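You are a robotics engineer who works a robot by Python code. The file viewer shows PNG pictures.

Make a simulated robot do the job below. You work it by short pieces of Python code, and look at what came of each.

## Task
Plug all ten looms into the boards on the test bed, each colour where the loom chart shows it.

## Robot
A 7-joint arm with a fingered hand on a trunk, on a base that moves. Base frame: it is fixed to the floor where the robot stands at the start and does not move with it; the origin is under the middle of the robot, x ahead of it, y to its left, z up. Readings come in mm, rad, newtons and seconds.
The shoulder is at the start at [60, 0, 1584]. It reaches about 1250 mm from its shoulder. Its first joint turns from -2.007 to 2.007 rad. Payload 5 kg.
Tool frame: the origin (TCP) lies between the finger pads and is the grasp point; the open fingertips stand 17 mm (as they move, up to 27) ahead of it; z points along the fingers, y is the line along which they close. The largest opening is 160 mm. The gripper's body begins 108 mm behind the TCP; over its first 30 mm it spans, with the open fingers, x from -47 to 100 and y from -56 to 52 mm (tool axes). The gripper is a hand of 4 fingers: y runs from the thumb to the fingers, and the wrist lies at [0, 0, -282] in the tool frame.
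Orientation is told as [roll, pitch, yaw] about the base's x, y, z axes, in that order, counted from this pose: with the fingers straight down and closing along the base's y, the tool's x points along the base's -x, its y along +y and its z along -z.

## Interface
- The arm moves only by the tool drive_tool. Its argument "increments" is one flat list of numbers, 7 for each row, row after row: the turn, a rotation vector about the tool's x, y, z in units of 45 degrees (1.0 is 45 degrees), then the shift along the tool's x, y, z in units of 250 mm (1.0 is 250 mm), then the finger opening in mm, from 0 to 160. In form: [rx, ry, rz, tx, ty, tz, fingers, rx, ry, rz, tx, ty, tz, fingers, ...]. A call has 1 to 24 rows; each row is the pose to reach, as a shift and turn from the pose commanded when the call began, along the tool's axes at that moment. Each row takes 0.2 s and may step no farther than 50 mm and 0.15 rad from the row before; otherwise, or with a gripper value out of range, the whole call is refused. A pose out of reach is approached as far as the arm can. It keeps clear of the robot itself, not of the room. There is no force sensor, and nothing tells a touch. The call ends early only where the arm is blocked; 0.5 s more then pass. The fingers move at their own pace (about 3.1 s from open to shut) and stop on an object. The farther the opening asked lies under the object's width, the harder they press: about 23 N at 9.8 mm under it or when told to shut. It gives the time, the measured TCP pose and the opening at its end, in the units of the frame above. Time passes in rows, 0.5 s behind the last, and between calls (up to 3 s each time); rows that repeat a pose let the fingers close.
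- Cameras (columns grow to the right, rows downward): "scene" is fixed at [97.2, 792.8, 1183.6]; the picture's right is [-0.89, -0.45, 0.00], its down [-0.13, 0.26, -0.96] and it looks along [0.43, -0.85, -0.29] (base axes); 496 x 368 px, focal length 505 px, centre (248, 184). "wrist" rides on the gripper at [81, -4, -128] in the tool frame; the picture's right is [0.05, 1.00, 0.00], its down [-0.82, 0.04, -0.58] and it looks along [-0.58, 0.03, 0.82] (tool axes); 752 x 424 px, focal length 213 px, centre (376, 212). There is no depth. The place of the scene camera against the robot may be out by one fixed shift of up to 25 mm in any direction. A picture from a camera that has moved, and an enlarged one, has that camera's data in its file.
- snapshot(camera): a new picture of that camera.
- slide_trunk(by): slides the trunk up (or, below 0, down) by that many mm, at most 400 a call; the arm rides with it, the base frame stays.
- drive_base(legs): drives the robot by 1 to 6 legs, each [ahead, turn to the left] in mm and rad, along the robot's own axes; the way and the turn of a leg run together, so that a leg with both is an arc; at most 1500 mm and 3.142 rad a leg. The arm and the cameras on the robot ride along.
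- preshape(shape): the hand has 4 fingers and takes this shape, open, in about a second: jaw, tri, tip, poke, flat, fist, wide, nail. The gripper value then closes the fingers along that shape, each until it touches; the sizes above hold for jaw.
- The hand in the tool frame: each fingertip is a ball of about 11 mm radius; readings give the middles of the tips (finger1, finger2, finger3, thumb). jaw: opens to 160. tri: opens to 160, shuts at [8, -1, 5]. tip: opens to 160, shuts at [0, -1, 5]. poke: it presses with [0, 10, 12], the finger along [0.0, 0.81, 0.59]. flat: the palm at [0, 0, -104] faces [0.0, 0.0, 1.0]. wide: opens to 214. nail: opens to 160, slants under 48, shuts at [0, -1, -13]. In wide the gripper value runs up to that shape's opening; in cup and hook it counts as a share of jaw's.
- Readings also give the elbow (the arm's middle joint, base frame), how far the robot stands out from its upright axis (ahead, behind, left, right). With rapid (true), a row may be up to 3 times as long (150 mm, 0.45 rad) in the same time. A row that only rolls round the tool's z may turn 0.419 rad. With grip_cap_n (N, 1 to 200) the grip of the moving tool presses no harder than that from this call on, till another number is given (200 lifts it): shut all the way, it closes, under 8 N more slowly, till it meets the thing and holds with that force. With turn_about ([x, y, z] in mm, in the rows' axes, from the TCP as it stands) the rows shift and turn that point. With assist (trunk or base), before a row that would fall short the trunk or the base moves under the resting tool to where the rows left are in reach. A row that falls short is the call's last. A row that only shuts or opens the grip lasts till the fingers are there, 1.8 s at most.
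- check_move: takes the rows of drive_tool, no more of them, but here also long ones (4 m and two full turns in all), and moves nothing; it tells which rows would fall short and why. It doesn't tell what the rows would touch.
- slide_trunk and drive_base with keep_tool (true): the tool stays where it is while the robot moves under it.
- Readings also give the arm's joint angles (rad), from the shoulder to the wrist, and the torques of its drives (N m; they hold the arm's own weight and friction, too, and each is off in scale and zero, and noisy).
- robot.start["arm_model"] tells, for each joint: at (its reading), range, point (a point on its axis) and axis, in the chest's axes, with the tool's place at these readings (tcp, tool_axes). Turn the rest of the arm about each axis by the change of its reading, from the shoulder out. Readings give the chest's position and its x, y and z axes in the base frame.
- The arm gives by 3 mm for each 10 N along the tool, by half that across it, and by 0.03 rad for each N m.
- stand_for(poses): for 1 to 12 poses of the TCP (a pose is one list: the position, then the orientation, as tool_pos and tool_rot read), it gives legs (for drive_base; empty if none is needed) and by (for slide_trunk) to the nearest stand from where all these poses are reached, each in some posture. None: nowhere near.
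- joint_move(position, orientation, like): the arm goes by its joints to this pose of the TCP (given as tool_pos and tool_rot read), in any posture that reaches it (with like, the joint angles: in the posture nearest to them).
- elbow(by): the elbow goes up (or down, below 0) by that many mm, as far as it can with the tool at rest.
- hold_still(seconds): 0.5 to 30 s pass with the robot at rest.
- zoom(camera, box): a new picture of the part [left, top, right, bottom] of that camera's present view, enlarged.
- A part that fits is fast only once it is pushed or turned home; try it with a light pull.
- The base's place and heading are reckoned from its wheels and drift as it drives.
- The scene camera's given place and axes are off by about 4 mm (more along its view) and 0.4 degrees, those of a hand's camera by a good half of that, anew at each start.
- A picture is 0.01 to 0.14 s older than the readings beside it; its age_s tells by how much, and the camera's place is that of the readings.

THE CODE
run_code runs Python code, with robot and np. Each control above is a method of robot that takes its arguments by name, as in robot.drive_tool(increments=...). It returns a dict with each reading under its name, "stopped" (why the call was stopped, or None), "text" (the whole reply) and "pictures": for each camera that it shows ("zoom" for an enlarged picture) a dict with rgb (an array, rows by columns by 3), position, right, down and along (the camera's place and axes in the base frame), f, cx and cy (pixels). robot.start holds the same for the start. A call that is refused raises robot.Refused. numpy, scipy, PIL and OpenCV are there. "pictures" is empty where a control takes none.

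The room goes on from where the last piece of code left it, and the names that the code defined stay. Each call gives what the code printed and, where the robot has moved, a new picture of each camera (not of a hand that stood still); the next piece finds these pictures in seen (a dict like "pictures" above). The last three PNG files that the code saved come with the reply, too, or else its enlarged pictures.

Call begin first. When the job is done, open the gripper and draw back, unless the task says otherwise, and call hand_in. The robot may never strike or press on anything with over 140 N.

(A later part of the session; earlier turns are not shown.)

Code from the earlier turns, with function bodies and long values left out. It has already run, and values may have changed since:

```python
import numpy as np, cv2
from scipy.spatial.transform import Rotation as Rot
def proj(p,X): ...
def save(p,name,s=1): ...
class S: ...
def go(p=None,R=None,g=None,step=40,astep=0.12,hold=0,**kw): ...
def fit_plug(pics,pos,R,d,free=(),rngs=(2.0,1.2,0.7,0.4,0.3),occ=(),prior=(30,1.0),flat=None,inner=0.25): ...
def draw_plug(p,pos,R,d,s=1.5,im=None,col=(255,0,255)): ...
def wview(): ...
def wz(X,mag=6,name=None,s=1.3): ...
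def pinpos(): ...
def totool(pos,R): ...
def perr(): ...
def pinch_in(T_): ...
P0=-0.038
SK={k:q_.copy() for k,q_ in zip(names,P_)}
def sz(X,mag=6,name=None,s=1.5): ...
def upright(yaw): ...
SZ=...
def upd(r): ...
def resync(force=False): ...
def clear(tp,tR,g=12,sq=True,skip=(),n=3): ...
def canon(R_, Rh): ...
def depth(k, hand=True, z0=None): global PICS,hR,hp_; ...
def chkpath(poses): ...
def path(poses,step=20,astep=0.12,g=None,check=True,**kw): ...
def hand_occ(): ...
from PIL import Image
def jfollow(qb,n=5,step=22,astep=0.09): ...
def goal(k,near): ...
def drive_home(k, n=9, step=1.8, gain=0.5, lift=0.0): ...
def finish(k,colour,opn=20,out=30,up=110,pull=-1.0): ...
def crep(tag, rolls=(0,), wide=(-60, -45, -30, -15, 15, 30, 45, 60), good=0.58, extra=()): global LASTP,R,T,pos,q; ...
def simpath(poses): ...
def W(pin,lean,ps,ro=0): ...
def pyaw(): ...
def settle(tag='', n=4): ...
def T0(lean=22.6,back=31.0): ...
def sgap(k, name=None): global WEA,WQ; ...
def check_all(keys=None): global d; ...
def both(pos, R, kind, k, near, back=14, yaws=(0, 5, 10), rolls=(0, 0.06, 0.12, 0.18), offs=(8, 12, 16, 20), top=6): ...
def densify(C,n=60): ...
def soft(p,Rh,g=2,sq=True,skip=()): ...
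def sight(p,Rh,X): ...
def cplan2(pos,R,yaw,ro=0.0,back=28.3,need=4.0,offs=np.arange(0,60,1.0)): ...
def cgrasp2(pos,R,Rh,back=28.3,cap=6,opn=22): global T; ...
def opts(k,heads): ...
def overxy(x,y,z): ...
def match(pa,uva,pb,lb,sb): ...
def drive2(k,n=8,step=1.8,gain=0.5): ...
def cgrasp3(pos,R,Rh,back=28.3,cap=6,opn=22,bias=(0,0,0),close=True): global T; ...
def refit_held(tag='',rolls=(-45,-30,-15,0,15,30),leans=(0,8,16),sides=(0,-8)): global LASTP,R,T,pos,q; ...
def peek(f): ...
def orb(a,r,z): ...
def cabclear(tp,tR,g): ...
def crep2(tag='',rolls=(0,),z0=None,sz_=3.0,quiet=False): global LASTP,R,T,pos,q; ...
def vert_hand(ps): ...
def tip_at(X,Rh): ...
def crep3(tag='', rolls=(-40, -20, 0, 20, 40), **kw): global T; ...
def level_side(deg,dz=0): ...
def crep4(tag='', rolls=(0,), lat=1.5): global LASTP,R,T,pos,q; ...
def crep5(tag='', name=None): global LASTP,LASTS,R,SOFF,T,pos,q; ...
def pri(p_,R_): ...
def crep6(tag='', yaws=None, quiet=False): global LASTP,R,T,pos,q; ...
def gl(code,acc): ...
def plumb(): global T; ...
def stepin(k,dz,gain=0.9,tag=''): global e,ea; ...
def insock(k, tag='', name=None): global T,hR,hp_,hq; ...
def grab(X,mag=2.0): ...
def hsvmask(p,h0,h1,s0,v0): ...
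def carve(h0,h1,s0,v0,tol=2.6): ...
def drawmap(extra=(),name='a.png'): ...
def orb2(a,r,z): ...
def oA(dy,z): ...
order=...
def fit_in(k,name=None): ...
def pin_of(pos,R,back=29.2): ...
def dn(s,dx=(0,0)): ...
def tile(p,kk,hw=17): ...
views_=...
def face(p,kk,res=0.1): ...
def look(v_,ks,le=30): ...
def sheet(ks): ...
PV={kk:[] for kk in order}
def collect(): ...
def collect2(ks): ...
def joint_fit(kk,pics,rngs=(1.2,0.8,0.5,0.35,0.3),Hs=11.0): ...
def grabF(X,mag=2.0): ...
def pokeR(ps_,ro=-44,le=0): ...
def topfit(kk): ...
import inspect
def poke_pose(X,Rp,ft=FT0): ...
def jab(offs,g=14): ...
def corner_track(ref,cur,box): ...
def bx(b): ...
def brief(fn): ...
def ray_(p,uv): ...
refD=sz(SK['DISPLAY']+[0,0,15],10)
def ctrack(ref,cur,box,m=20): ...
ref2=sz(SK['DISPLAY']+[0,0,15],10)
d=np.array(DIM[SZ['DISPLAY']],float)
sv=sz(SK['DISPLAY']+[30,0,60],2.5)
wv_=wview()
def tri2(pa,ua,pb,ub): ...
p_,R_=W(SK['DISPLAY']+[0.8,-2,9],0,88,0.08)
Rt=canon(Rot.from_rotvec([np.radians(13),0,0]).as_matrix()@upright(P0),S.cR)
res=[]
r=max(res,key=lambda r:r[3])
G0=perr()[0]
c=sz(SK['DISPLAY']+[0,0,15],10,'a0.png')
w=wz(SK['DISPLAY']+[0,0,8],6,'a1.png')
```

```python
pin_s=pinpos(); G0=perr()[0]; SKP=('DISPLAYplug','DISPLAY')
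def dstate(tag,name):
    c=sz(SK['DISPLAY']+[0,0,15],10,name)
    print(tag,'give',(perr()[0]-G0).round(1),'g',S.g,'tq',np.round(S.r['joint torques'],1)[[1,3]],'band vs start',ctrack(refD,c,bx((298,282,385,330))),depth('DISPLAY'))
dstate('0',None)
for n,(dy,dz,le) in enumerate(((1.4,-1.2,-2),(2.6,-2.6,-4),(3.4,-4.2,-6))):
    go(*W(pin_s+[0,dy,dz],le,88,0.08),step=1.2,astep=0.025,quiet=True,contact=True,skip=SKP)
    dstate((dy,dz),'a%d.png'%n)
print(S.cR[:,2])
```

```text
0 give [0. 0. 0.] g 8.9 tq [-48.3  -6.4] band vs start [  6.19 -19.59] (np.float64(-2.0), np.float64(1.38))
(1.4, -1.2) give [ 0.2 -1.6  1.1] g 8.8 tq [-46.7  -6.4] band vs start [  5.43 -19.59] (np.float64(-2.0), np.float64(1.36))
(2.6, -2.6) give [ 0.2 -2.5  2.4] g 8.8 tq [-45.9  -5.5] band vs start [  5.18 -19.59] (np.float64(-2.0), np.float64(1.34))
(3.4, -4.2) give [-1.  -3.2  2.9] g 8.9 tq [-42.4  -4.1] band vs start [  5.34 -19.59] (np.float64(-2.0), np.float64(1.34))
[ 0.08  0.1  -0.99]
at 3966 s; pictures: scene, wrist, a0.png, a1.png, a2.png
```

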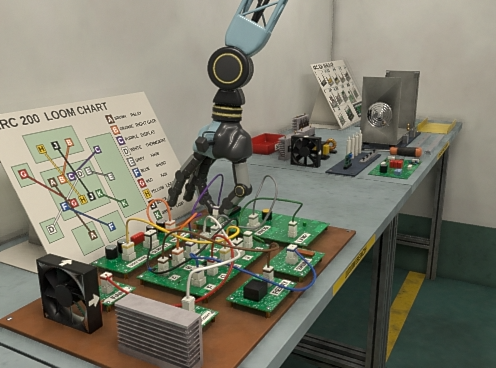

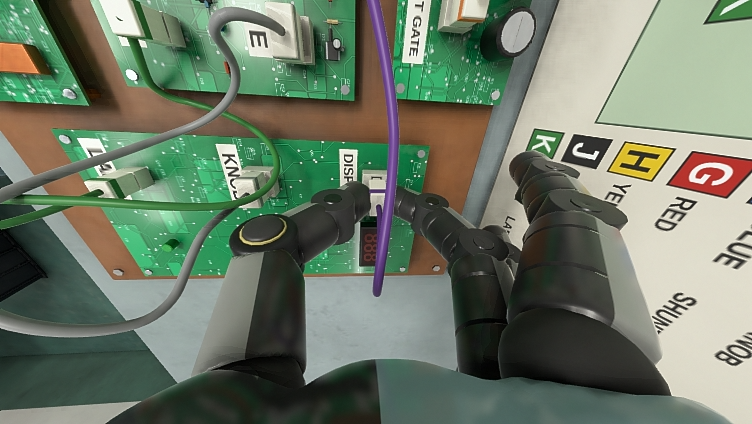

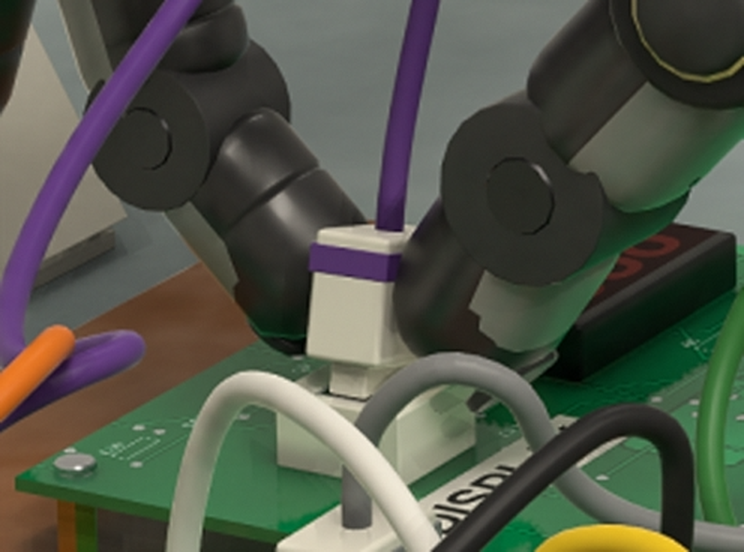

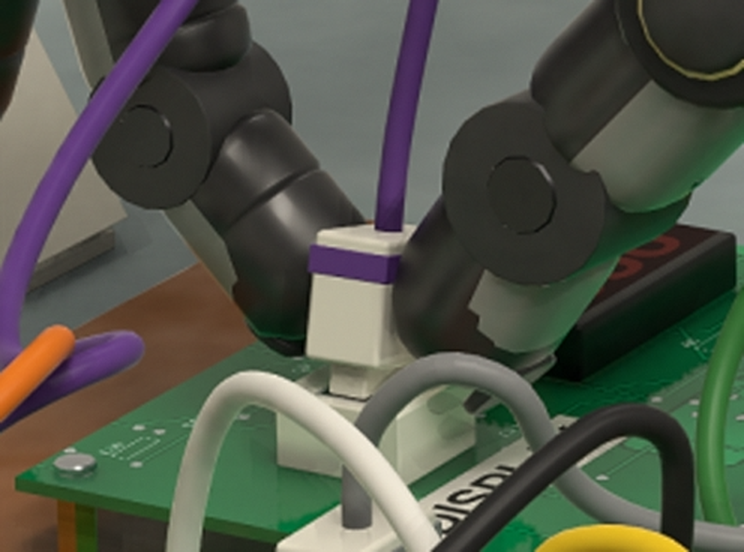

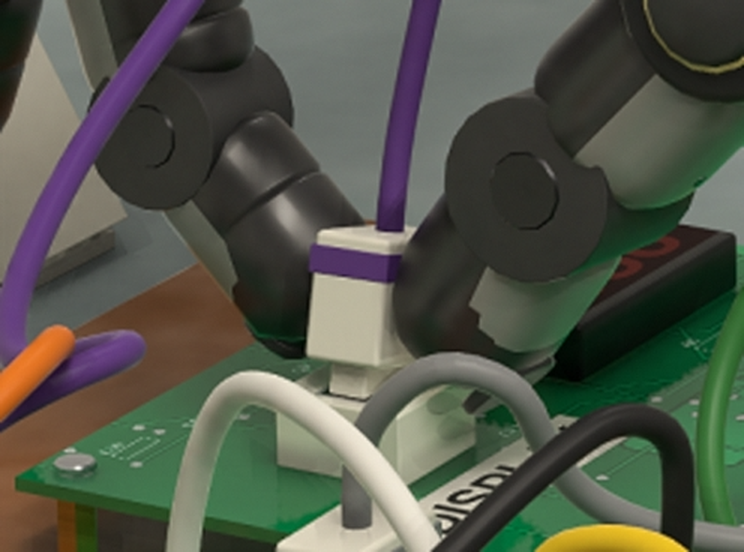

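```python
for n,(dy,dz,le) in enumerate(((3.2,-4.2,0),(3.2,-4.2,6))):
    go(*W(pin_s+[0,dy,dz],le,88,0.08),step=1.2,astep=0.025,quiet=True,contact=True,skip=SKP)
    dstate((dy,dz,le),'a%d.png'%n)
w=wz(SK['DISPLAY']+[0,0,8],6,'a2.png'); print(S.r['fingertips'],perr(),np.round(S.r['joint torques'],1))
```

```text
(3.2, -4.2, 0) give [-0.6 -1.4  2. ] g 8.8 tq [-44.1  -5.1] band vs start [  0.83 -18.84] (np.float64(-3.5), np.float64(1.28))
(3.2, -4.2, 6) give [ 0.6 -0.9  3.3] g 8.8 tq [-45.2  -7.5] band vs start [ -5.93 -14.74] (np.float64(-4.5), np.float64(1.59))
[[30.2, 94.8, 4.0], [-0.1, 13.2, 4.9], [-29.3, 95.4, 4.6], [0.1, -15.3, 2.4]] (array([-0.22, -0.85,  2.5 ]), array([0.  , 0.01, 0.  ])) [ -0.8 -45.2   3.9  -7.5  -0.6  -1.6   0.7]
at 3969 s; pictures: scene, wrist, a0.png, a1.png, a2.png
```

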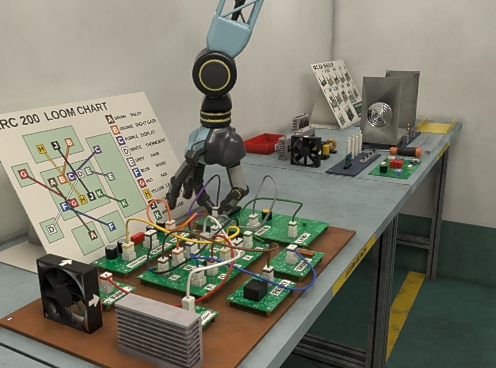

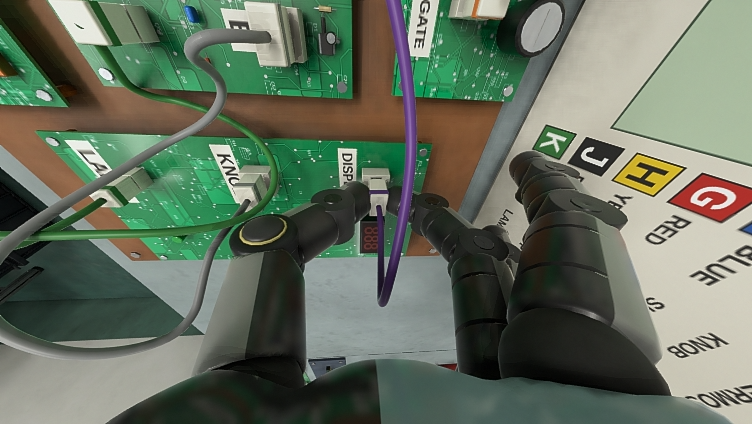

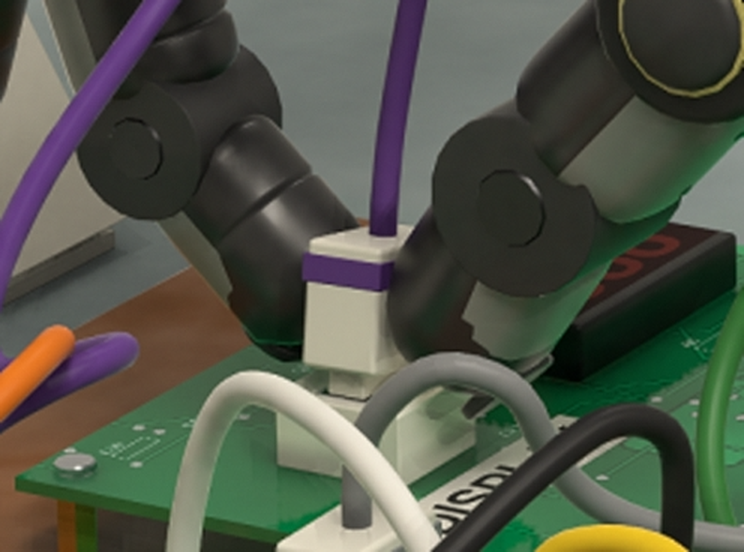

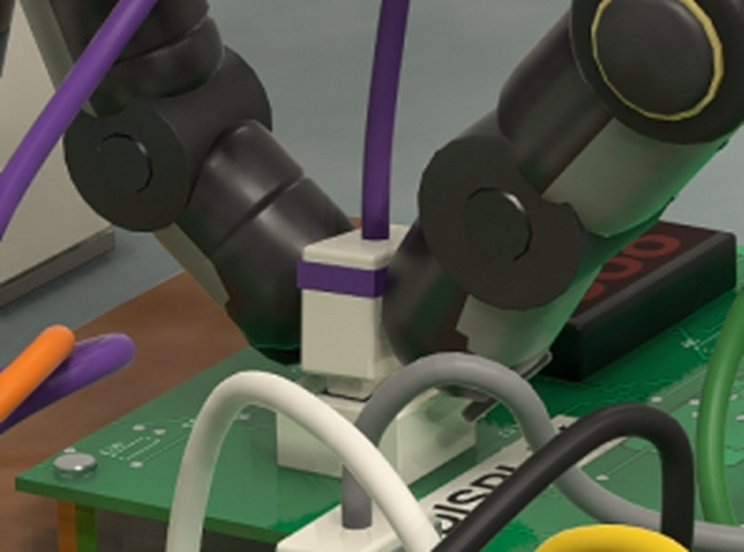

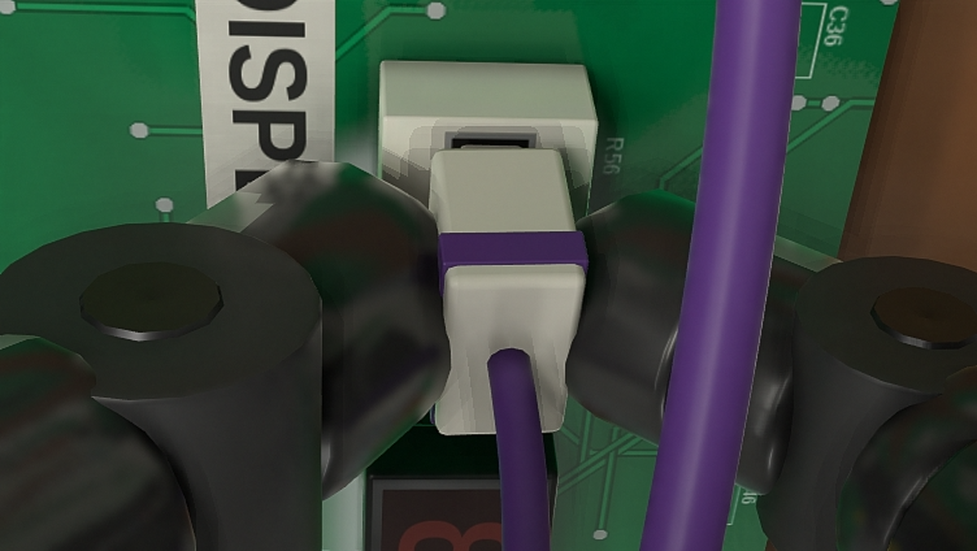

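```python
out=fit_in('DISPLAY','a0.png')
P1,R1=out[0],out[1]
T=totool(P1,R1); print(pinch_in(T))
z=sgap('DISPLAY','a1.png')
```

```text
DISPLAY [0.31 1.15 2.59] tilt [ 5.7  1.6 -0.7] q 0.78
[ 0.07  2.32 -8.48]
  tip -4.5 c 1.6 (wrist -6.6) q 0.83 ang [8.2 1.7 0. ] pin [-0.06  2.28 -9.24] give [ 0.61 -0.93  3.33]
at 3969 s; pictures: a0.png, a1.png
```

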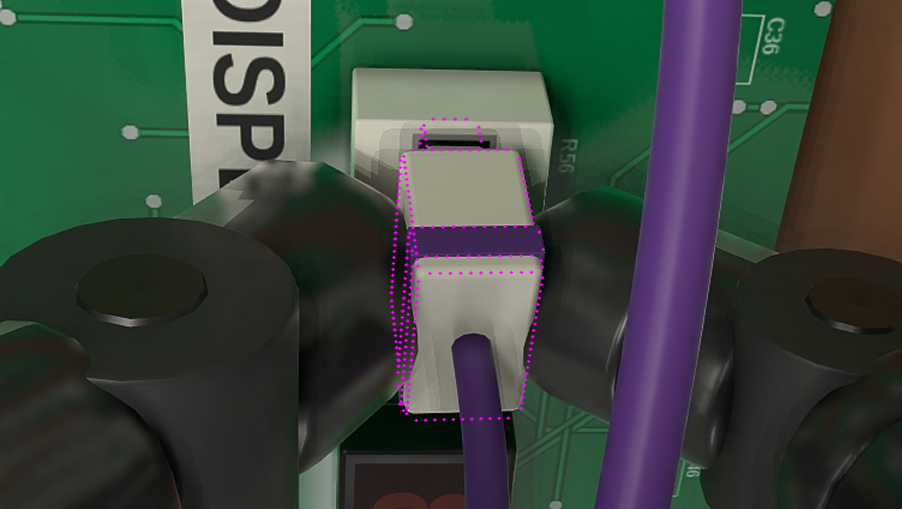

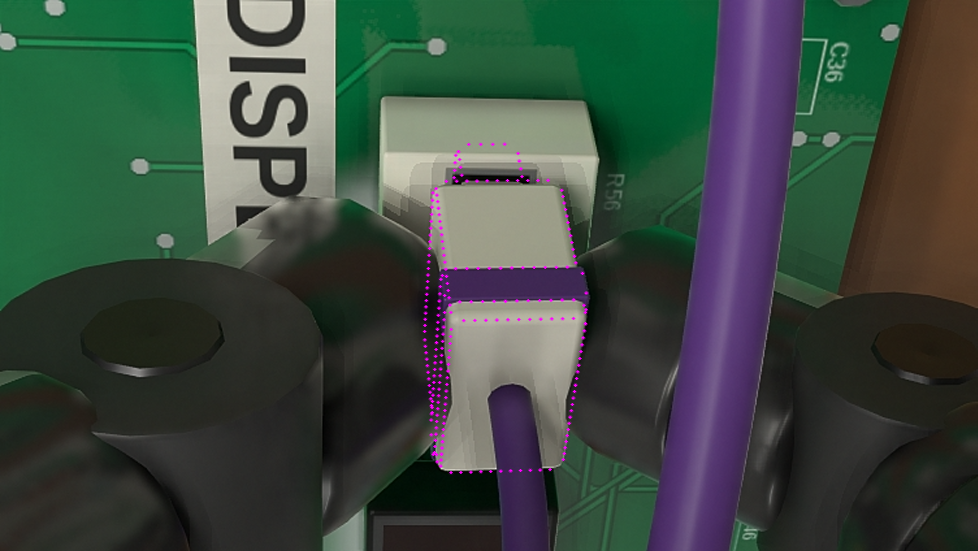

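```python
go(*W(pin_s+[-0.2,4.2,-4.6],12,88,0.08),step=1.2,astep=0.025,quiet=True,contact=True,skip=SKP)
sgap('DISPLAY'); dstate('turn','a0.png')
go(*W(pin_s+[-0.2,4.2,-6.2],12,88,0.08),step=1.2,astep=0.025,quiet=True,contact=True,skip=SKP)
sgap('DISPLAY','a2.png'); dstate('push','a1.png')
```

```text
tip -6.5 c 2.09 (wrist -7.5) q 0.87 ang [ 2.   1.4 -0.6] pin [-0.22  1.94 -9.56] give [ 0.42 -0.14  2.3 ]
turn give [ 0.4 -0.1  2.3] g 8.8 tq [-44.7  -6.4] band vs start [-11.05  -3.65] (np.float64(-6.5), np.float64(2.09))
  tip -6.8 c 2.08 (wrist -8.6) q 0.85 ang [ 1.7  1.1 -0.3] pin [-0.3   2.01 -9.39] give [-0.47  0.86  3.4 ]
push give [-0.5  0.9  3.4] g 8.8 tq [-42.2  -5. ] band vs start [-10.84  -1.92] (np.float64(-6.75), np.float64(2.09))
at 3971 s; pictures: scene, wrist, a0.png, a2.png, a1.png
```

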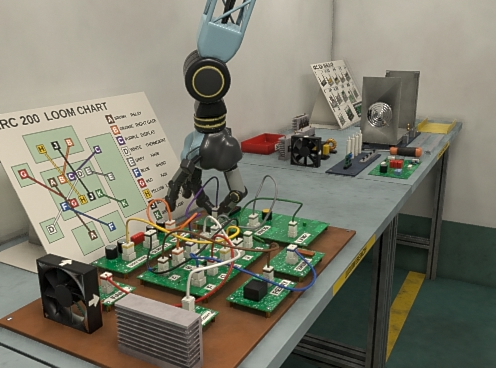

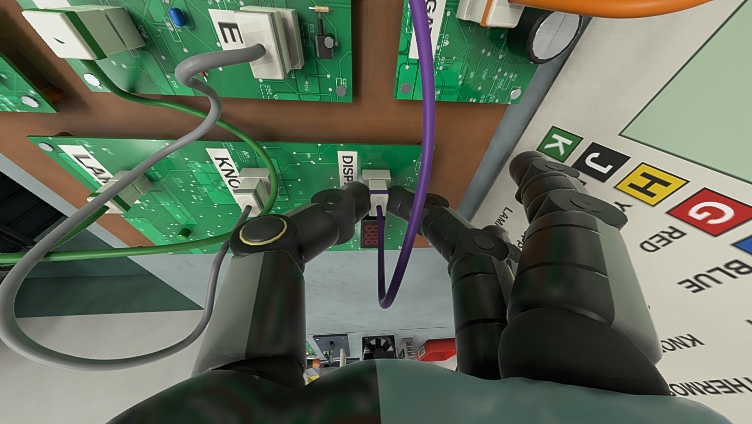

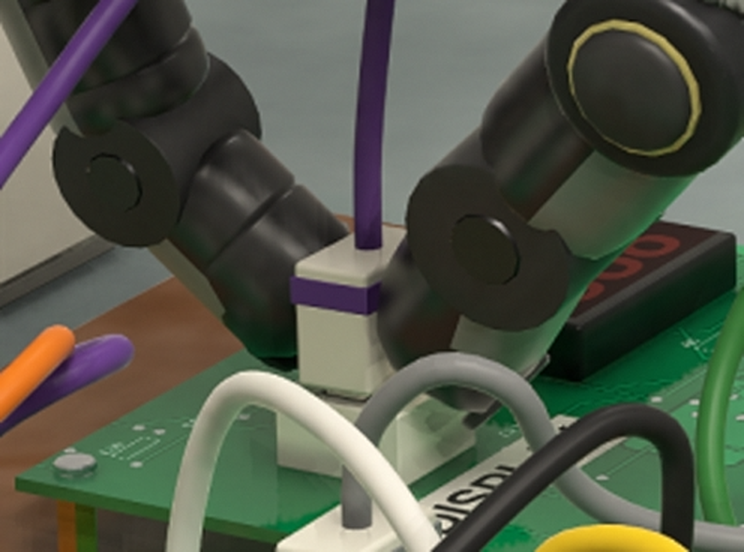

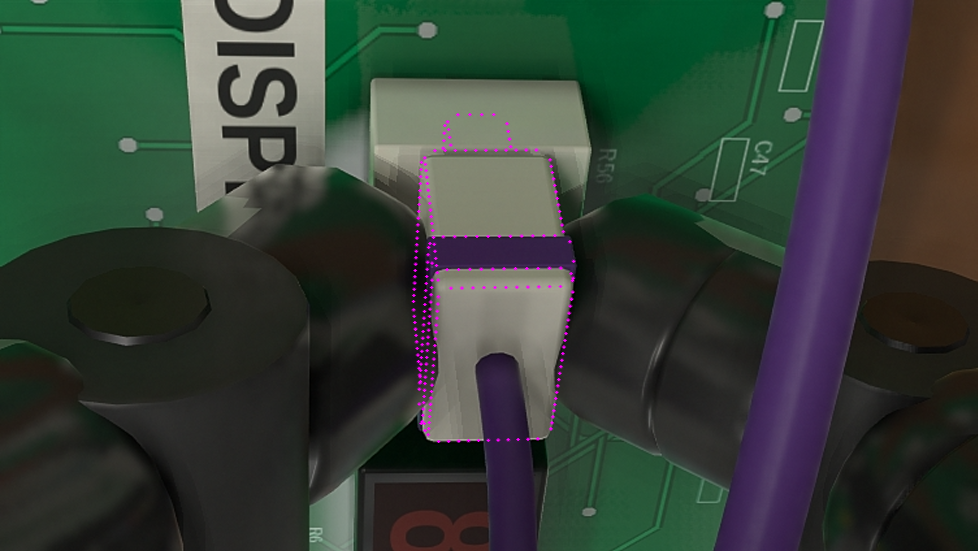

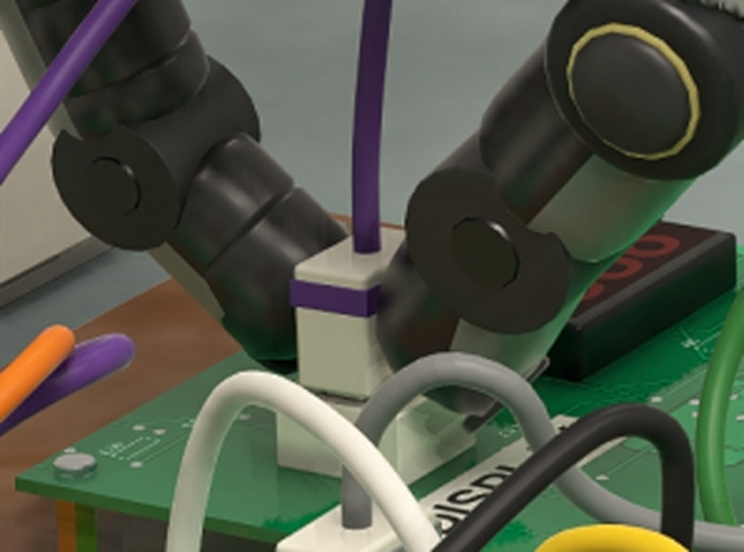

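```python
for n,dz in enumerate((-7.7,-9.2)):
    go(*W(pin_s+[-0.7,4.2,dz],12,88,0.08),step=1.2,astep=0.025,quiet=True,contact=True,skip=SKP)
    sgap('DISPLAY'); c=sz(SK['DISPLAY']+[0,0,15],10,'a%d.png'%n)
    print(dz,(perr()[0]-G0).round(1),np.round(S.r['joint torques'],1)[[1,3]],ctrack(refD,c,bx((288,270,365,325))))
    if (perr()[0]-G0)[2]>6.5: break
```

```text
tip -8.8 c 2.04 (wrist -8.9) q 0.83 ang [ 0.2  0.7 -0.6] pin [-0.33  1.5  -9.39] give [-0.37 -0.23  2.3 ]
-7.7 [-0.4 -0.2  2.3] [-41.   -5.2] [2.58 7.33]
  tip -8.8 c 1.96 (wrist -8.9) q 0.80 ang [ 0.1  0.5 -0.6] pin [-0.37  1.37 -9.35] give [-0.47 -0.23  3.5 ]
-9.2 [-0.5 -0.2  3.5] [-39.9  -4. ] [3.79 7.93]
at 3973 s; pictures: scene, wrist, a0.png, a1.png
```

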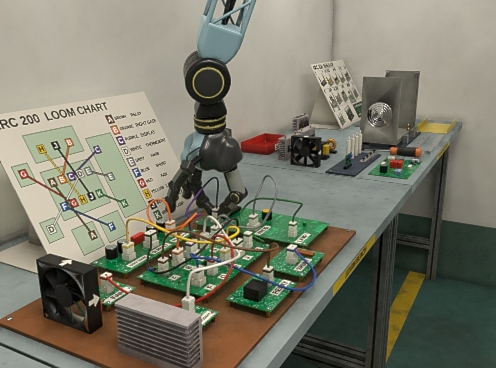

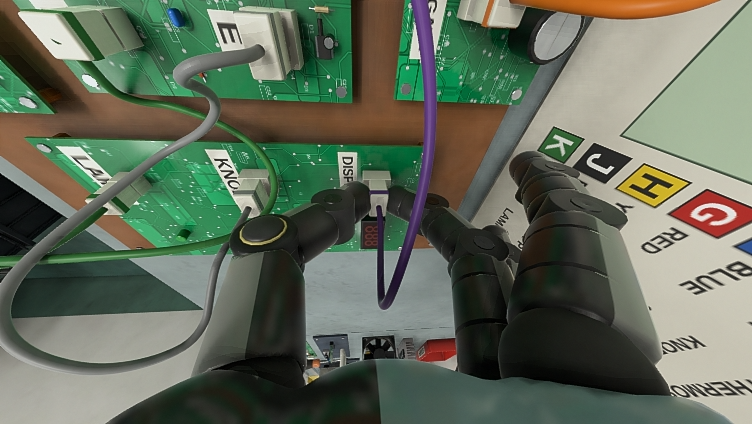

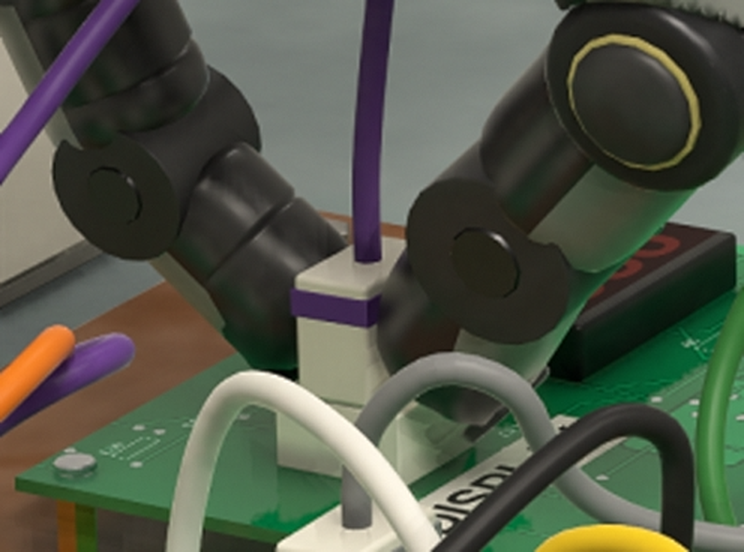

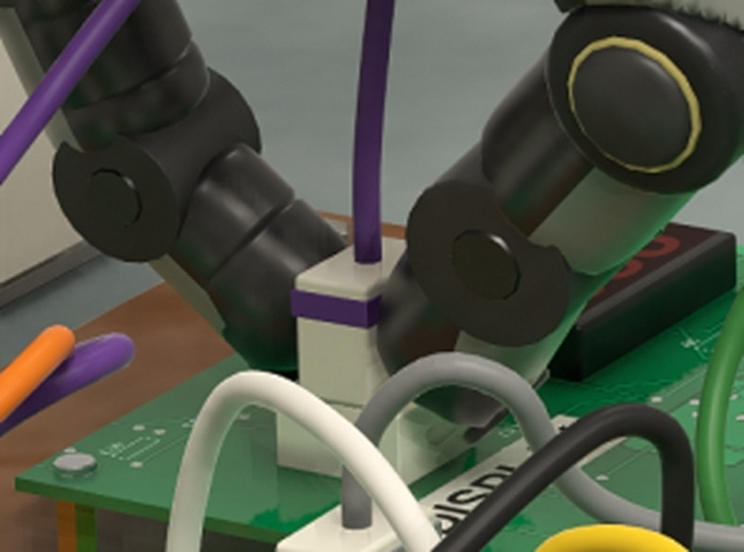

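```python
go(*W(pin_s+[-0.9,4.2,-11],12,88,0.08),step=1.2,astep=0.025,quiet=True,contact=True,skip=SKP)
sgap('DISPLAY')
g0=(perr()[0]-G0)[2]
go(S.cp+[0,0,max(0,g0-1.5)],step=1.5,quiet=True,contact=True,skip=SKP)
sgap('DISPLAY')
go(g=24,hold=5,quiet=True,contact=True,skip=SKP)
c=sz(SK['DISPLAY']+[0,0,15],10,'a0.png'); print(ctrack(refD,c,bx((298,282,385,330))),S.r['fingertips'])
w=wz(SK['DISPLAY']+[0,0,3],6,'a1.png')
print(joint_fit('DISPLAY',[sz(SK['DISPLAY']+[0,0,5],6),w]))
```

```text
tip -8.8 c 1.92 (wrist -8.9) q 0.80 ang [-0.   0.4 -0.5] pin [-0.44  1.28 -9.24] give [-0.27 -0.23  5.1 ]
  tip -8.5 c 1.99 (wrist -8.9) q 0.82 ang [-0.1  0.4 -0.6] pin [-0.47  1.44 -9.3 ] give [-0.37 -0.23  1.9 ]
[-2.22  6.33] [[30.4, 123.6, -15.1], [-0.5, 22.9, 6.7], [-30.1, 122.6, -12.5], [0.6, -25.3, 3.9]]
(np.float64(-0.19527055242401203), array([-0.6, -0.2, -1.3]), [0.7, 0.73])
at 3976 s; pictures: scene, wrist, a0.png, a1.png
```

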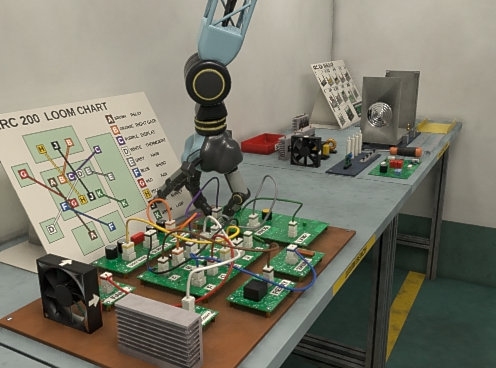

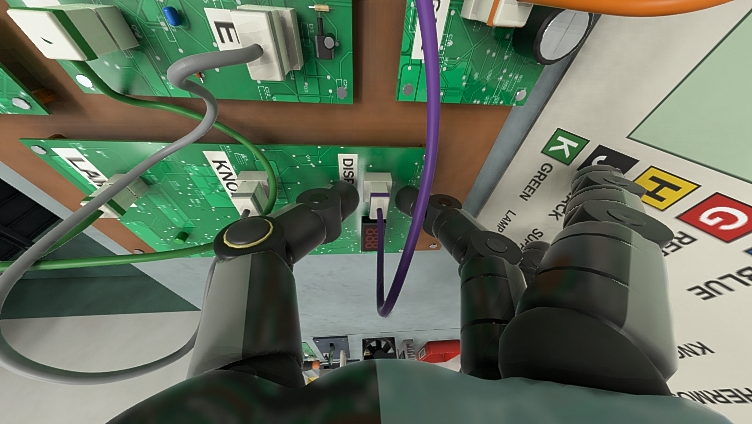

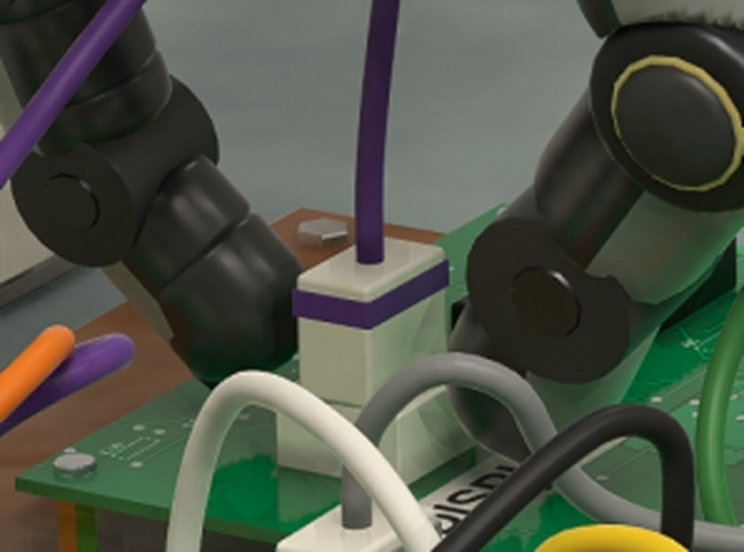

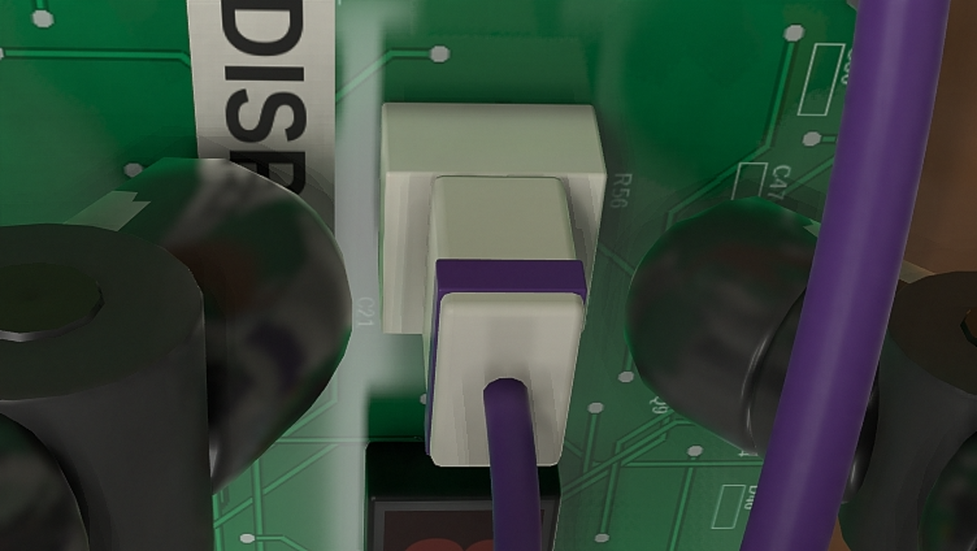

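```python
resync()
pp=pinpos()
go(*W(pp+[0,0,22],10,88,0.08),step=5,quiet=True,contact=True,skip=SKP)
go(*W(pp+[0,-2,45],4,88,0.08),g=36,step=6,astep=0.04,quiet=True,skip=SKP)
w=wz(SK['DISPLAY']+[0,0,50],1.5,'a0.png')
go(*W(pp+[-1,-4,115],0,88,0.08),step=10,astep=0.04,quiet=True,skip=SKP)
go(*W(pp+[-10,-4,190],0,88,0.08),step=15,quiet=True,skip=SKP)
check_all()
c=sz(SK['DISPLAY']+[0,0,15],10,'a1.png'); print(ctrack(refD,c,bx((298,282,385,330))))
print(joint_fit('DISPLAY',[sz(SK['DISPLAY']+[0,0,5],6)]))
```

```text
{'SHUNT': (-8.75, 1.92), 'F': (-8.5, 1.56), 'KNOB': (-8.5, 2.18), 'LAMP': (-8.75, 2.22), 'C': (-8.5, 1.69), 'DISPLAY': (-9.0, 1.8), 'B': (-8.75, 2.11), 'RGATE': (-8.75, 1.58), 'THERMO': (-8.75, 1.94), 'D': (-8.0, 1.32), 'H': (-8.75, 1.9), 'K': (-8.5, 1.9), 'LGATE': (-8.75, 2.12), 'J': (-8.75, 1.84), 'SUPPLY': (-8.75, 2.17), 'G': (-8.75, 1.42), 'E': (-8.5, 1.74), 'FAN': (-8.75, 1.97), 'RELAY': (-8.5, 1.9), 'A': (-8.75, 2.26)}
[-4.26  6.24]
(np.float64(-0.34579132382058825), array([ 0. ,  0.4, -1.1]), [0.81])
at 3983 s; pictures: scene, wrist, a0.png, a1.png
```

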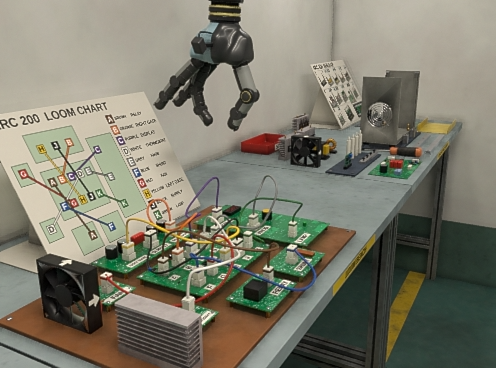

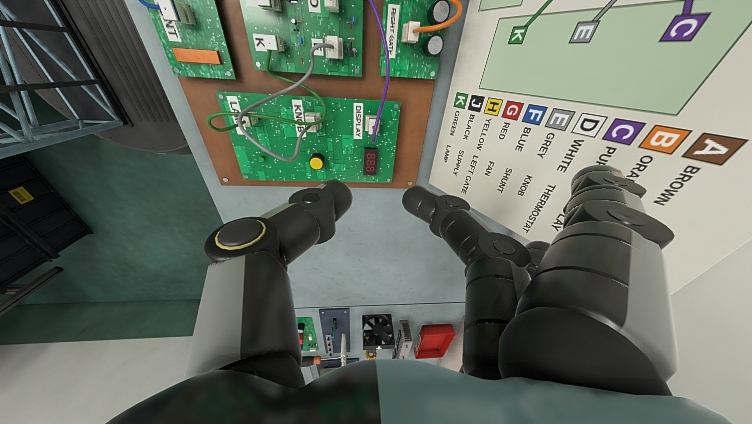

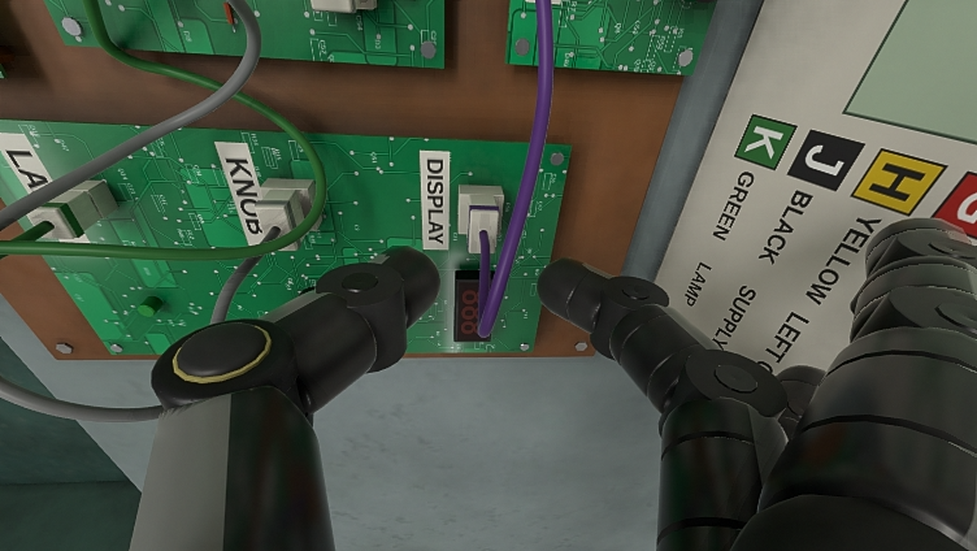

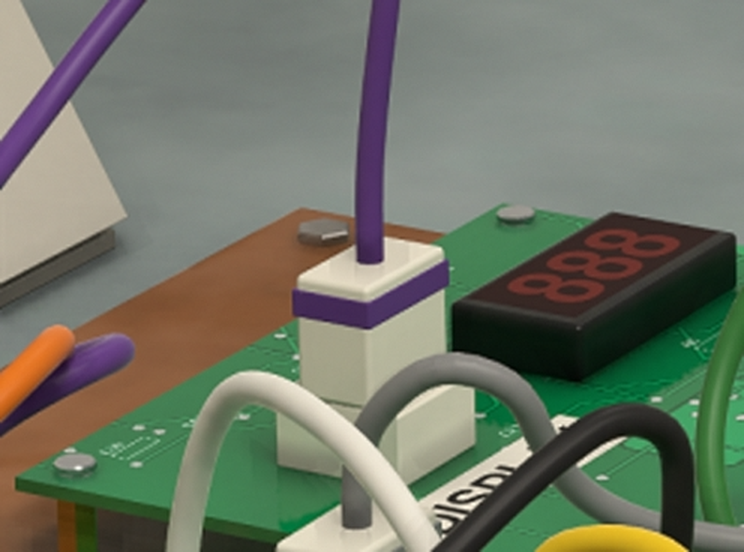

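```python
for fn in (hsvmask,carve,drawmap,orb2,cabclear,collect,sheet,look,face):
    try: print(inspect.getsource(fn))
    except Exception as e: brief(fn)
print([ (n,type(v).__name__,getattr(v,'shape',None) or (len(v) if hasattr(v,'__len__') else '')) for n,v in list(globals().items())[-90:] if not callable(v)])
print({k:SZ[k] for k in SZ})
sz(SK['B']+[0,0,30],3,'a0.png')
```

```text
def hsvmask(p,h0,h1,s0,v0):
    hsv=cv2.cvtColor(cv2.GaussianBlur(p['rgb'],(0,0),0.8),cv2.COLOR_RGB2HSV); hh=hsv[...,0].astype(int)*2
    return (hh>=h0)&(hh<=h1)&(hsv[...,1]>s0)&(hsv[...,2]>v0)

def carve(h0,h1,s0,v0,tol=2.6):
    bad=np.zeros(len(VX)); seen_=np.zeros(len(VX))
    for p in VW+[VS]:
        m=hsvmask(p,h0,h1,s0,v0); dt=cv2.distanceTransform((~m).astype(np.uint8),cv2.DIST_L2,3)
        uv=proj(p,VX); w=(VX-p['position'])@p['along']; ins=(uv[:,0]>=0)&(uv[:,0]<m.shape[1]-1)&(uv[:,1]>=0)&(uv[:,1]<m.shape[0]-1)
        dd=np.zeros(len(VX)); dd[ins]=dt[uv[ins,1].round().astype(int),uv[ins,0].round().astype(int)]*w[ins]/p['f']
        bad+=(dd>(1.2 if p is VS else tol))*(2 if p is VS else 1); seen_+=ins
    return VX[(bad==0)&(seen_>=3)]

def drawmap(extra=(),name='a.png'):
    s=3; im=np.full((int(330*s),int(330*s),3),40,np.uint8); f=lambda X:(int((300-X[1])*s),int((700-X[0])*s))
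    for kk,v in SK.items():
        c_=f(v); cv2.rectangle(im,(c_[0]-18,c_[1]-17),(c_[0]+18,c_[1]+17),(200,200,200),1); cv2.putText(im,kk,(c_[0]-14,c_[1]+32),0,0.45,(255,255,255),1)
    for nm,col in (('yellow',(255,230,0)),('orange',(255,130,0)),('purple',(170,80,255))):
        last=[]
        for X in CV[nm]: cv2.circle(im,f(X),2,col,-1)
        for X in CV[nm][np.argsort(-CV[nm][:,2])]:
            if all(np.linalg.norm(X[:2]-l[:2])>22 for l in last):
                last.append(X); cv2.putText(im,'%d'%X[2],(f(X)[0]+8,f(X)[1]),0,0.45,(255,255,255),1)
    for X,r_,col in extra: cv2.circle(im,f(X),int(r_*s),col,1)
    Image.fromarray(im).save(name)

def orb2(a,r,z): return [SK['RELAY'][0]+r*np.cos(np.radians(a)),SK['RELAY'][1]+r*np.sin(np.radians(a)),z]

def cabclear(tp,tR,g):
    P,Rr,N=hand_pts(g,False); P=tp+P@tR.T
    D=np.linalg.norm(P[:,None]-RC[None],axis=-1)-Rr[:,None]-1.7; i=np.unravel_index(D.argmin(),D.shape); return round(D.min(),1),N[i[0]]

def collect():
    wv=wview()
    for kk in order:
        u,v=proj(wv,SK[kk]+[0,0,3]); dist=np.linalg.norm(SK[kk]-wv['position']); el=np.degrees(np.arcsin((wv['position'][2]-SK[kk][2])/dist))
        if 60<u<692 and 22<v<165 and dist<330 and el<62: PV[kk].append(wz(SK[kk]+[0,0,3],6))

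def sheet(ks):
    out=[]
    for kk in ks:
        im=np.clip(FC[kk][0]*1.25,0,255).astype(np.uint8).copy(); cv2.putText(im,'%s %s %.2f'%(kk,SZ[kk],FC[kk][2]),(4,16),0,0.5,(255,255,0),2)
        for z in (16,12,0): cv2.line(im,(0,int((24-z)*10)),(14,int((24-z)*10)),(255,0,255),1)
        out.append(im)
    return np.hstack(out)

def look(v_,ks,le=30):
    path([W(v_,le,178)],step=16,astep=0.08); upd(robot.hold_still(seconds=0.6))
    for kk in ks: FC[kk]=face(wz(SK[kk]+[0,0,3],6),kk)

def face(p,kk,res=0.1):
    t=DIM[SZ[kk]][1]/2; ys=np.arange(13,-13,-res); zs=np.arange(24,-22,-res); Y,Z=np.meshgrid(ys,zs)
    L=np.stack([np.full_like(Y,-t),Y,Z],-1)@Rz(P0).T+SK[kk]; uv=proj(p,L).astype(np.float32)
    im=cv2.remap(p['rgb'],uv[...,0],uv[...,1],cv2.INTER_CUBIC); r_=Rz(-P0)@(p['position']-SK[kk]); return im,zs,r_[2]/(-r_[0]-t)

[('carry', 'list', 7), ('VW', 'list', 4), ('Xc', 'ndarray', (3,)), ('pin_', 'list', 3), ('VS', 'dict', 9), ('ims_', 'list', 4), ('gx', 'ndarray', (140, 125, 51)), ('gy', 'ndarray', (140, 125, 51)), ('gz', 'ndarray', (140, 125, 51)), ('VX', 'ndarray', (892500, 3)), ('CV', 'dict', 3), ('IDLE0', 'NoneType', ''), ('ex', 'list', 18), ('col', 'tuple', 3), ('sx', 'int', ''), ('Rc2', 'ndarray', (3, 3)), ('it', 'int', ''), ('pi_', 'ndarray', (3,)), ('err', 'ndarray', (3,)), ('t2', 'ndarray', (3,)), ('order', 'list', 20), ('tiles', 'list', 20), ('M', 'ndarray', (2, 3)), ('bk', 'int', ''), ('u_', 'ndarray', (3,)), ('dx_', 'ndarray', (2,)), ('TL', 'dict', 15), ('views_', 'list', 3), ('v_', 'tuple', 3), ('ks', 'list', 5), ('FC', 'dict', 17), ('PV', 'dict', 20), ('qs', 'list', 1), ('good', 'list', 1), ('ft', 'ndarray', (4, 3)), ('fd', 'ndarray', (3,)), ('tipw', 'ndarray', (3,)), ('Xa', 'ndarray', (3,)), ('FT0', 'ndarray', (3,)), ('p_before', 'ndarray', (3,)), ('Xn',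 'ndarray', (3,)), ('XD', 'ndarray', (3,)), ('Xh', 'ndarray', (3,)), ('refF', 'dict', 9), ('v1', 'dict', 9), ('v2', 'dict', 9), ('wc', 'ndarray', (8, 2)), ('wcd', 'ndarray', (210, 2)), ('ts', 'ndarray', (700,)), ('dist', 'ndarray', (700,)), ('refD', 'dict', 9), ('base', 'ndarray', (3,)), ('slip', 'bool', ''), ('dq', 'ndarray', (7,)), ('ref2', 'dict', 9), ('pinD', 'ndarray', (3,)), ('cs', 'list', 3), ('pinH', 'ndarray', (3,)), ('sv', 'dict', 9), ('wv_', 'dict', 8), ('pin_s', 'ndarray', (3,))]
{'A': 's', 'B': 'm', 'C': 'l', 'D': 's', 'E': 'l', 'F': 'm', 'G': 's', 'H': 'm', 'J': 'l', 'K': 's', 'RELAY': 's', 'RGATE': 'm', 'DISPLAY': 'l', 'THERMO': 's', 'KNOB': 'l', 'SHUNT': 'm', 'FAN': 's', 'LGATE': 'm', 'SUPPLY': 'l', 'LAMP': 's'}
at 3983 s; pictures: a0.png
```

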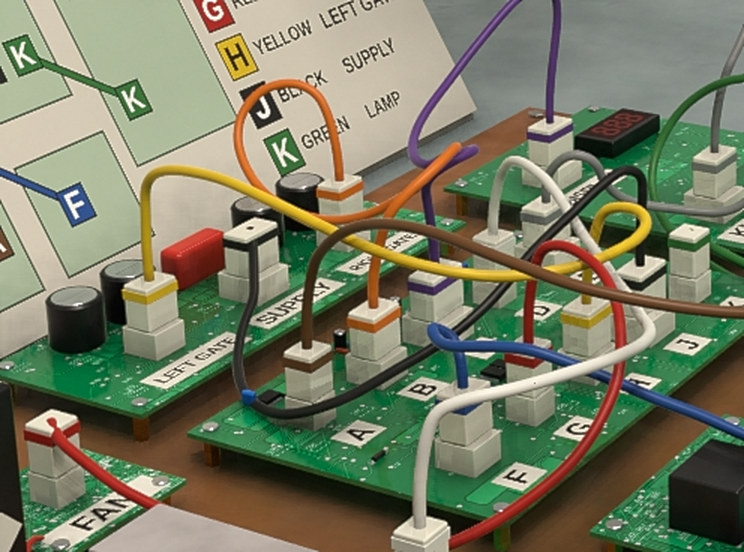

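```python
def tiles_(ks,mag=16):
    out=[]
    for k in ks:
        p=sz(SK[k]+[0,0,4],mag); im=np.clip(p['rgb'][:,88:408].astype(float)*1.25,0,255).astype(np.uint8).copy()
        cv2.putText(im,k,(4,20),0,0.7,(255,255,0),2); out.append(im)
    return np.hstack(out)
Image.fromarray(np.vstack([tiles_(['B','C','RGATE']),tiles_(['F','D','H'])])).save('a0.png')
Image.fromarray(np.vstack([tiles_(['LGATE','SUPPLY','SHUNT']),tiles_(['KNOB','DISPLAY','A'])])).save('a1.png')
```

```text
at 3983 s; pictures: a0.png, a1.png
```

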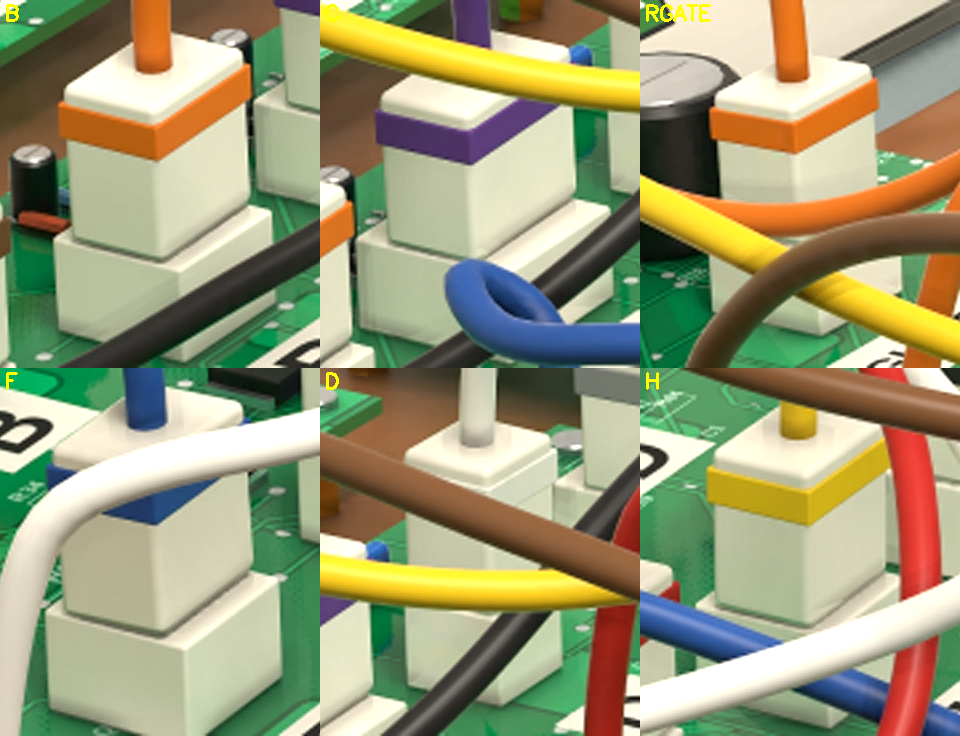

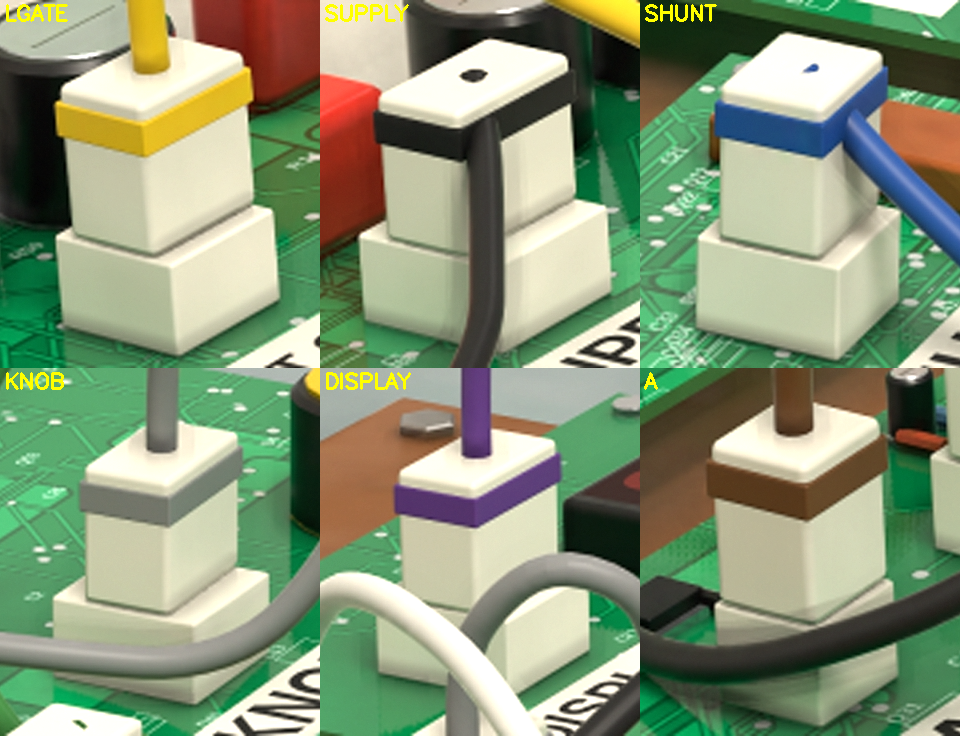

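```python
print(views_)
for k in ('F','B','C','RGATE'):
    print(k,[(np.round(p['position']-SK[k]).tolist()) for p in PV[k]])
print(pinpos(),S.r['joint angles'])
sz(SK['B']+[0,0,30],1.5,'a0.png')
```

```text
[((470, -10, 985), ['DISPLAY', 'KNOB', 'LAMP', 'E', 'K']), ((480, 110, 975), ['D', 'J', 'C', 'H', 'SHUNT']), ((480, 200, 975), ['F', 'G', 'B', 'A', 'THERMO'])]
F [[-141.0, -148.0, 240.0], [-141.0, -18.0, 230.0], [-115.0, 86.0, 230.0], [-199.0, -38.0, 230.0], [-389.0, 600.0, 364.0]]
B [[-207.0, 25.0, 230.0], [-181.0, 129.0, 230.0], [-455.0, 642.0, 363.0], [-108.0, -265.0, 264.0]]
C [[-206.0, -65.0, 240.0], [-206.0, 65.0, 230.0], [-454.0, 682.0, 363.0], [-106.0, -225.0, 264.0]]
RGATE [[-542.0, 746.0, 363.0], [-206.0, 118.0, 249.0], [-180.0, -22.0, 254.0], [-195.0, -162.0, 264.0]]
[ 582.93  -47.54 1009.63] [0.305, 0.885, 0.363, 1.742, -0.548, 0.541, 0.396]
at 3983 s; pictures: a0.png
```

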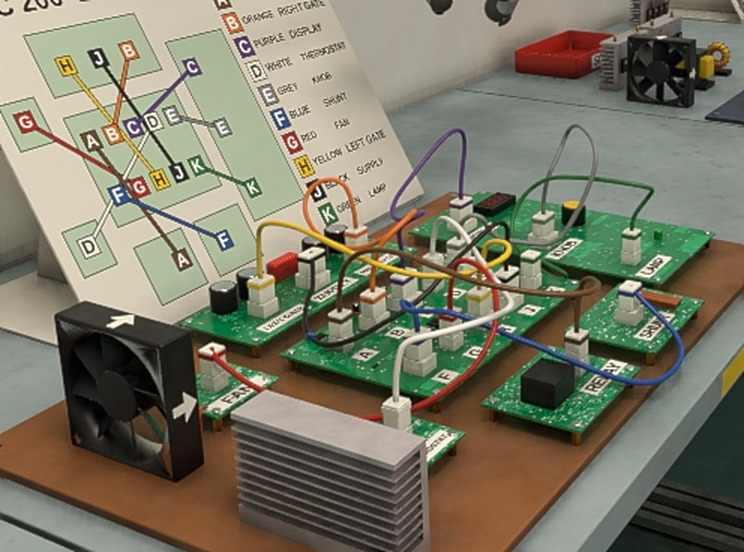

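```python
PV2={k:[] for k in order}; VW2=[]
def collect3():
    wv=wview(); VW2.append(wz(np.array([490,185,850.]),1.8))
    for kk in order:
        u,v=proj(wv,SK[kk]+[0,0,3]); dist=np.linalg.norm(SK[kk]-wv['position']); el=np.degrees(np.arcsin((wv['position'][2]-SK[kk][2])/dist))
        if 60<u<692 and 22<v<165 and dist<330 and el<64: PV2[kk].append(wz(SK[kk]+[0,0,3],6))
seq=[W([540,20,1005],10,130,0.04),W([490,80,985],30,178),W([480,200,975],30,178),W([470,290,985],30,178)]
for p_,R_ in seq: print(p_.round(),clear(p_,R_,g=14,sq=False)[:2])
print(chkpath(seq))
path(seq[:2],step=16,astep=0.08,g=14); upd(robot.hold_still(seconds=0.6)); collect3()
for q_ in seq[2:]:
    path([q_],step=16,astep=0.08); upd(robot.hold_still(seconds=0.6)); collect3()
for k in ('F','B','C','G','A','H','D'):
    ps_=PV2[k]+[sz(SK[k]+[0,0,5],6)]
    print(k,len(ps_),joint_fit(k,ps_))
Image.fromarray(np.hstack([p['rgb'][40:384,226:526] for p in PV2['F']])).resize((1350,516)).save('a0.png')
```

```text
[ 539.   21. 1010.] [(161.7, 'f2nail', 'Eplug'), (164.6, 'thnail', 'KNOBplug')]
[488.  80. 989.] [(141.3, 'thnail', 'Kplug'), (141.5, 'f2nail', 'Jplug')]
[478. 200. 979.] [(112.4, 'idle+30', 'sink'), (126.9, 'idle-30', 'fan')]
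[468. 290. 989.] [(122.3, 'idle+30', 'sink'), (123.8, 'f2nail', 'fan')]
every row is in reach
fingertips at the last pose, as now bent (base frame): [[431.0, 418.0, 991.0], [466.0, 321.0, 986.0], [484.0, 416.0, 1018.0], [463.0, 263.0, 988.0]]
F 4 (np.float64(0.010900134251487491), array([-0.8,  1.3,  0.2]), [0.66, 0.85, 0.74, 0.51])
B 3 (np.float64(0.2769705273118883), array([-1.5, -1.5,  0.8]), [0.92, 0.84, 0.78])
C 3 (np.float64(0.17756288446319904), array([-1.4, -0.9,  0.3]), [0.76, 0.89, 0.66])
G 4 (np.float64(0.008485518364947642), array([-0.1, -0.9,  1.2]), [0.71, 0.57, 0.89, 0.71])
A 2 (np.float64(0.21061392177525107), array([-0.7, -1.7,  0.9]), [0.56, 0.8])
H 4 (np.float64(0.04424696736513766), array([-0.4, -1.4, -0.2]), [0.88, 0.45, 0.49, 0.67])
D 2 (np.float64(0.03377165896420825), array([-1.1, -1. , -2.9]), [0.69, 0.53])
at 3993 s; pictures: scene, wrist, a0.png
```

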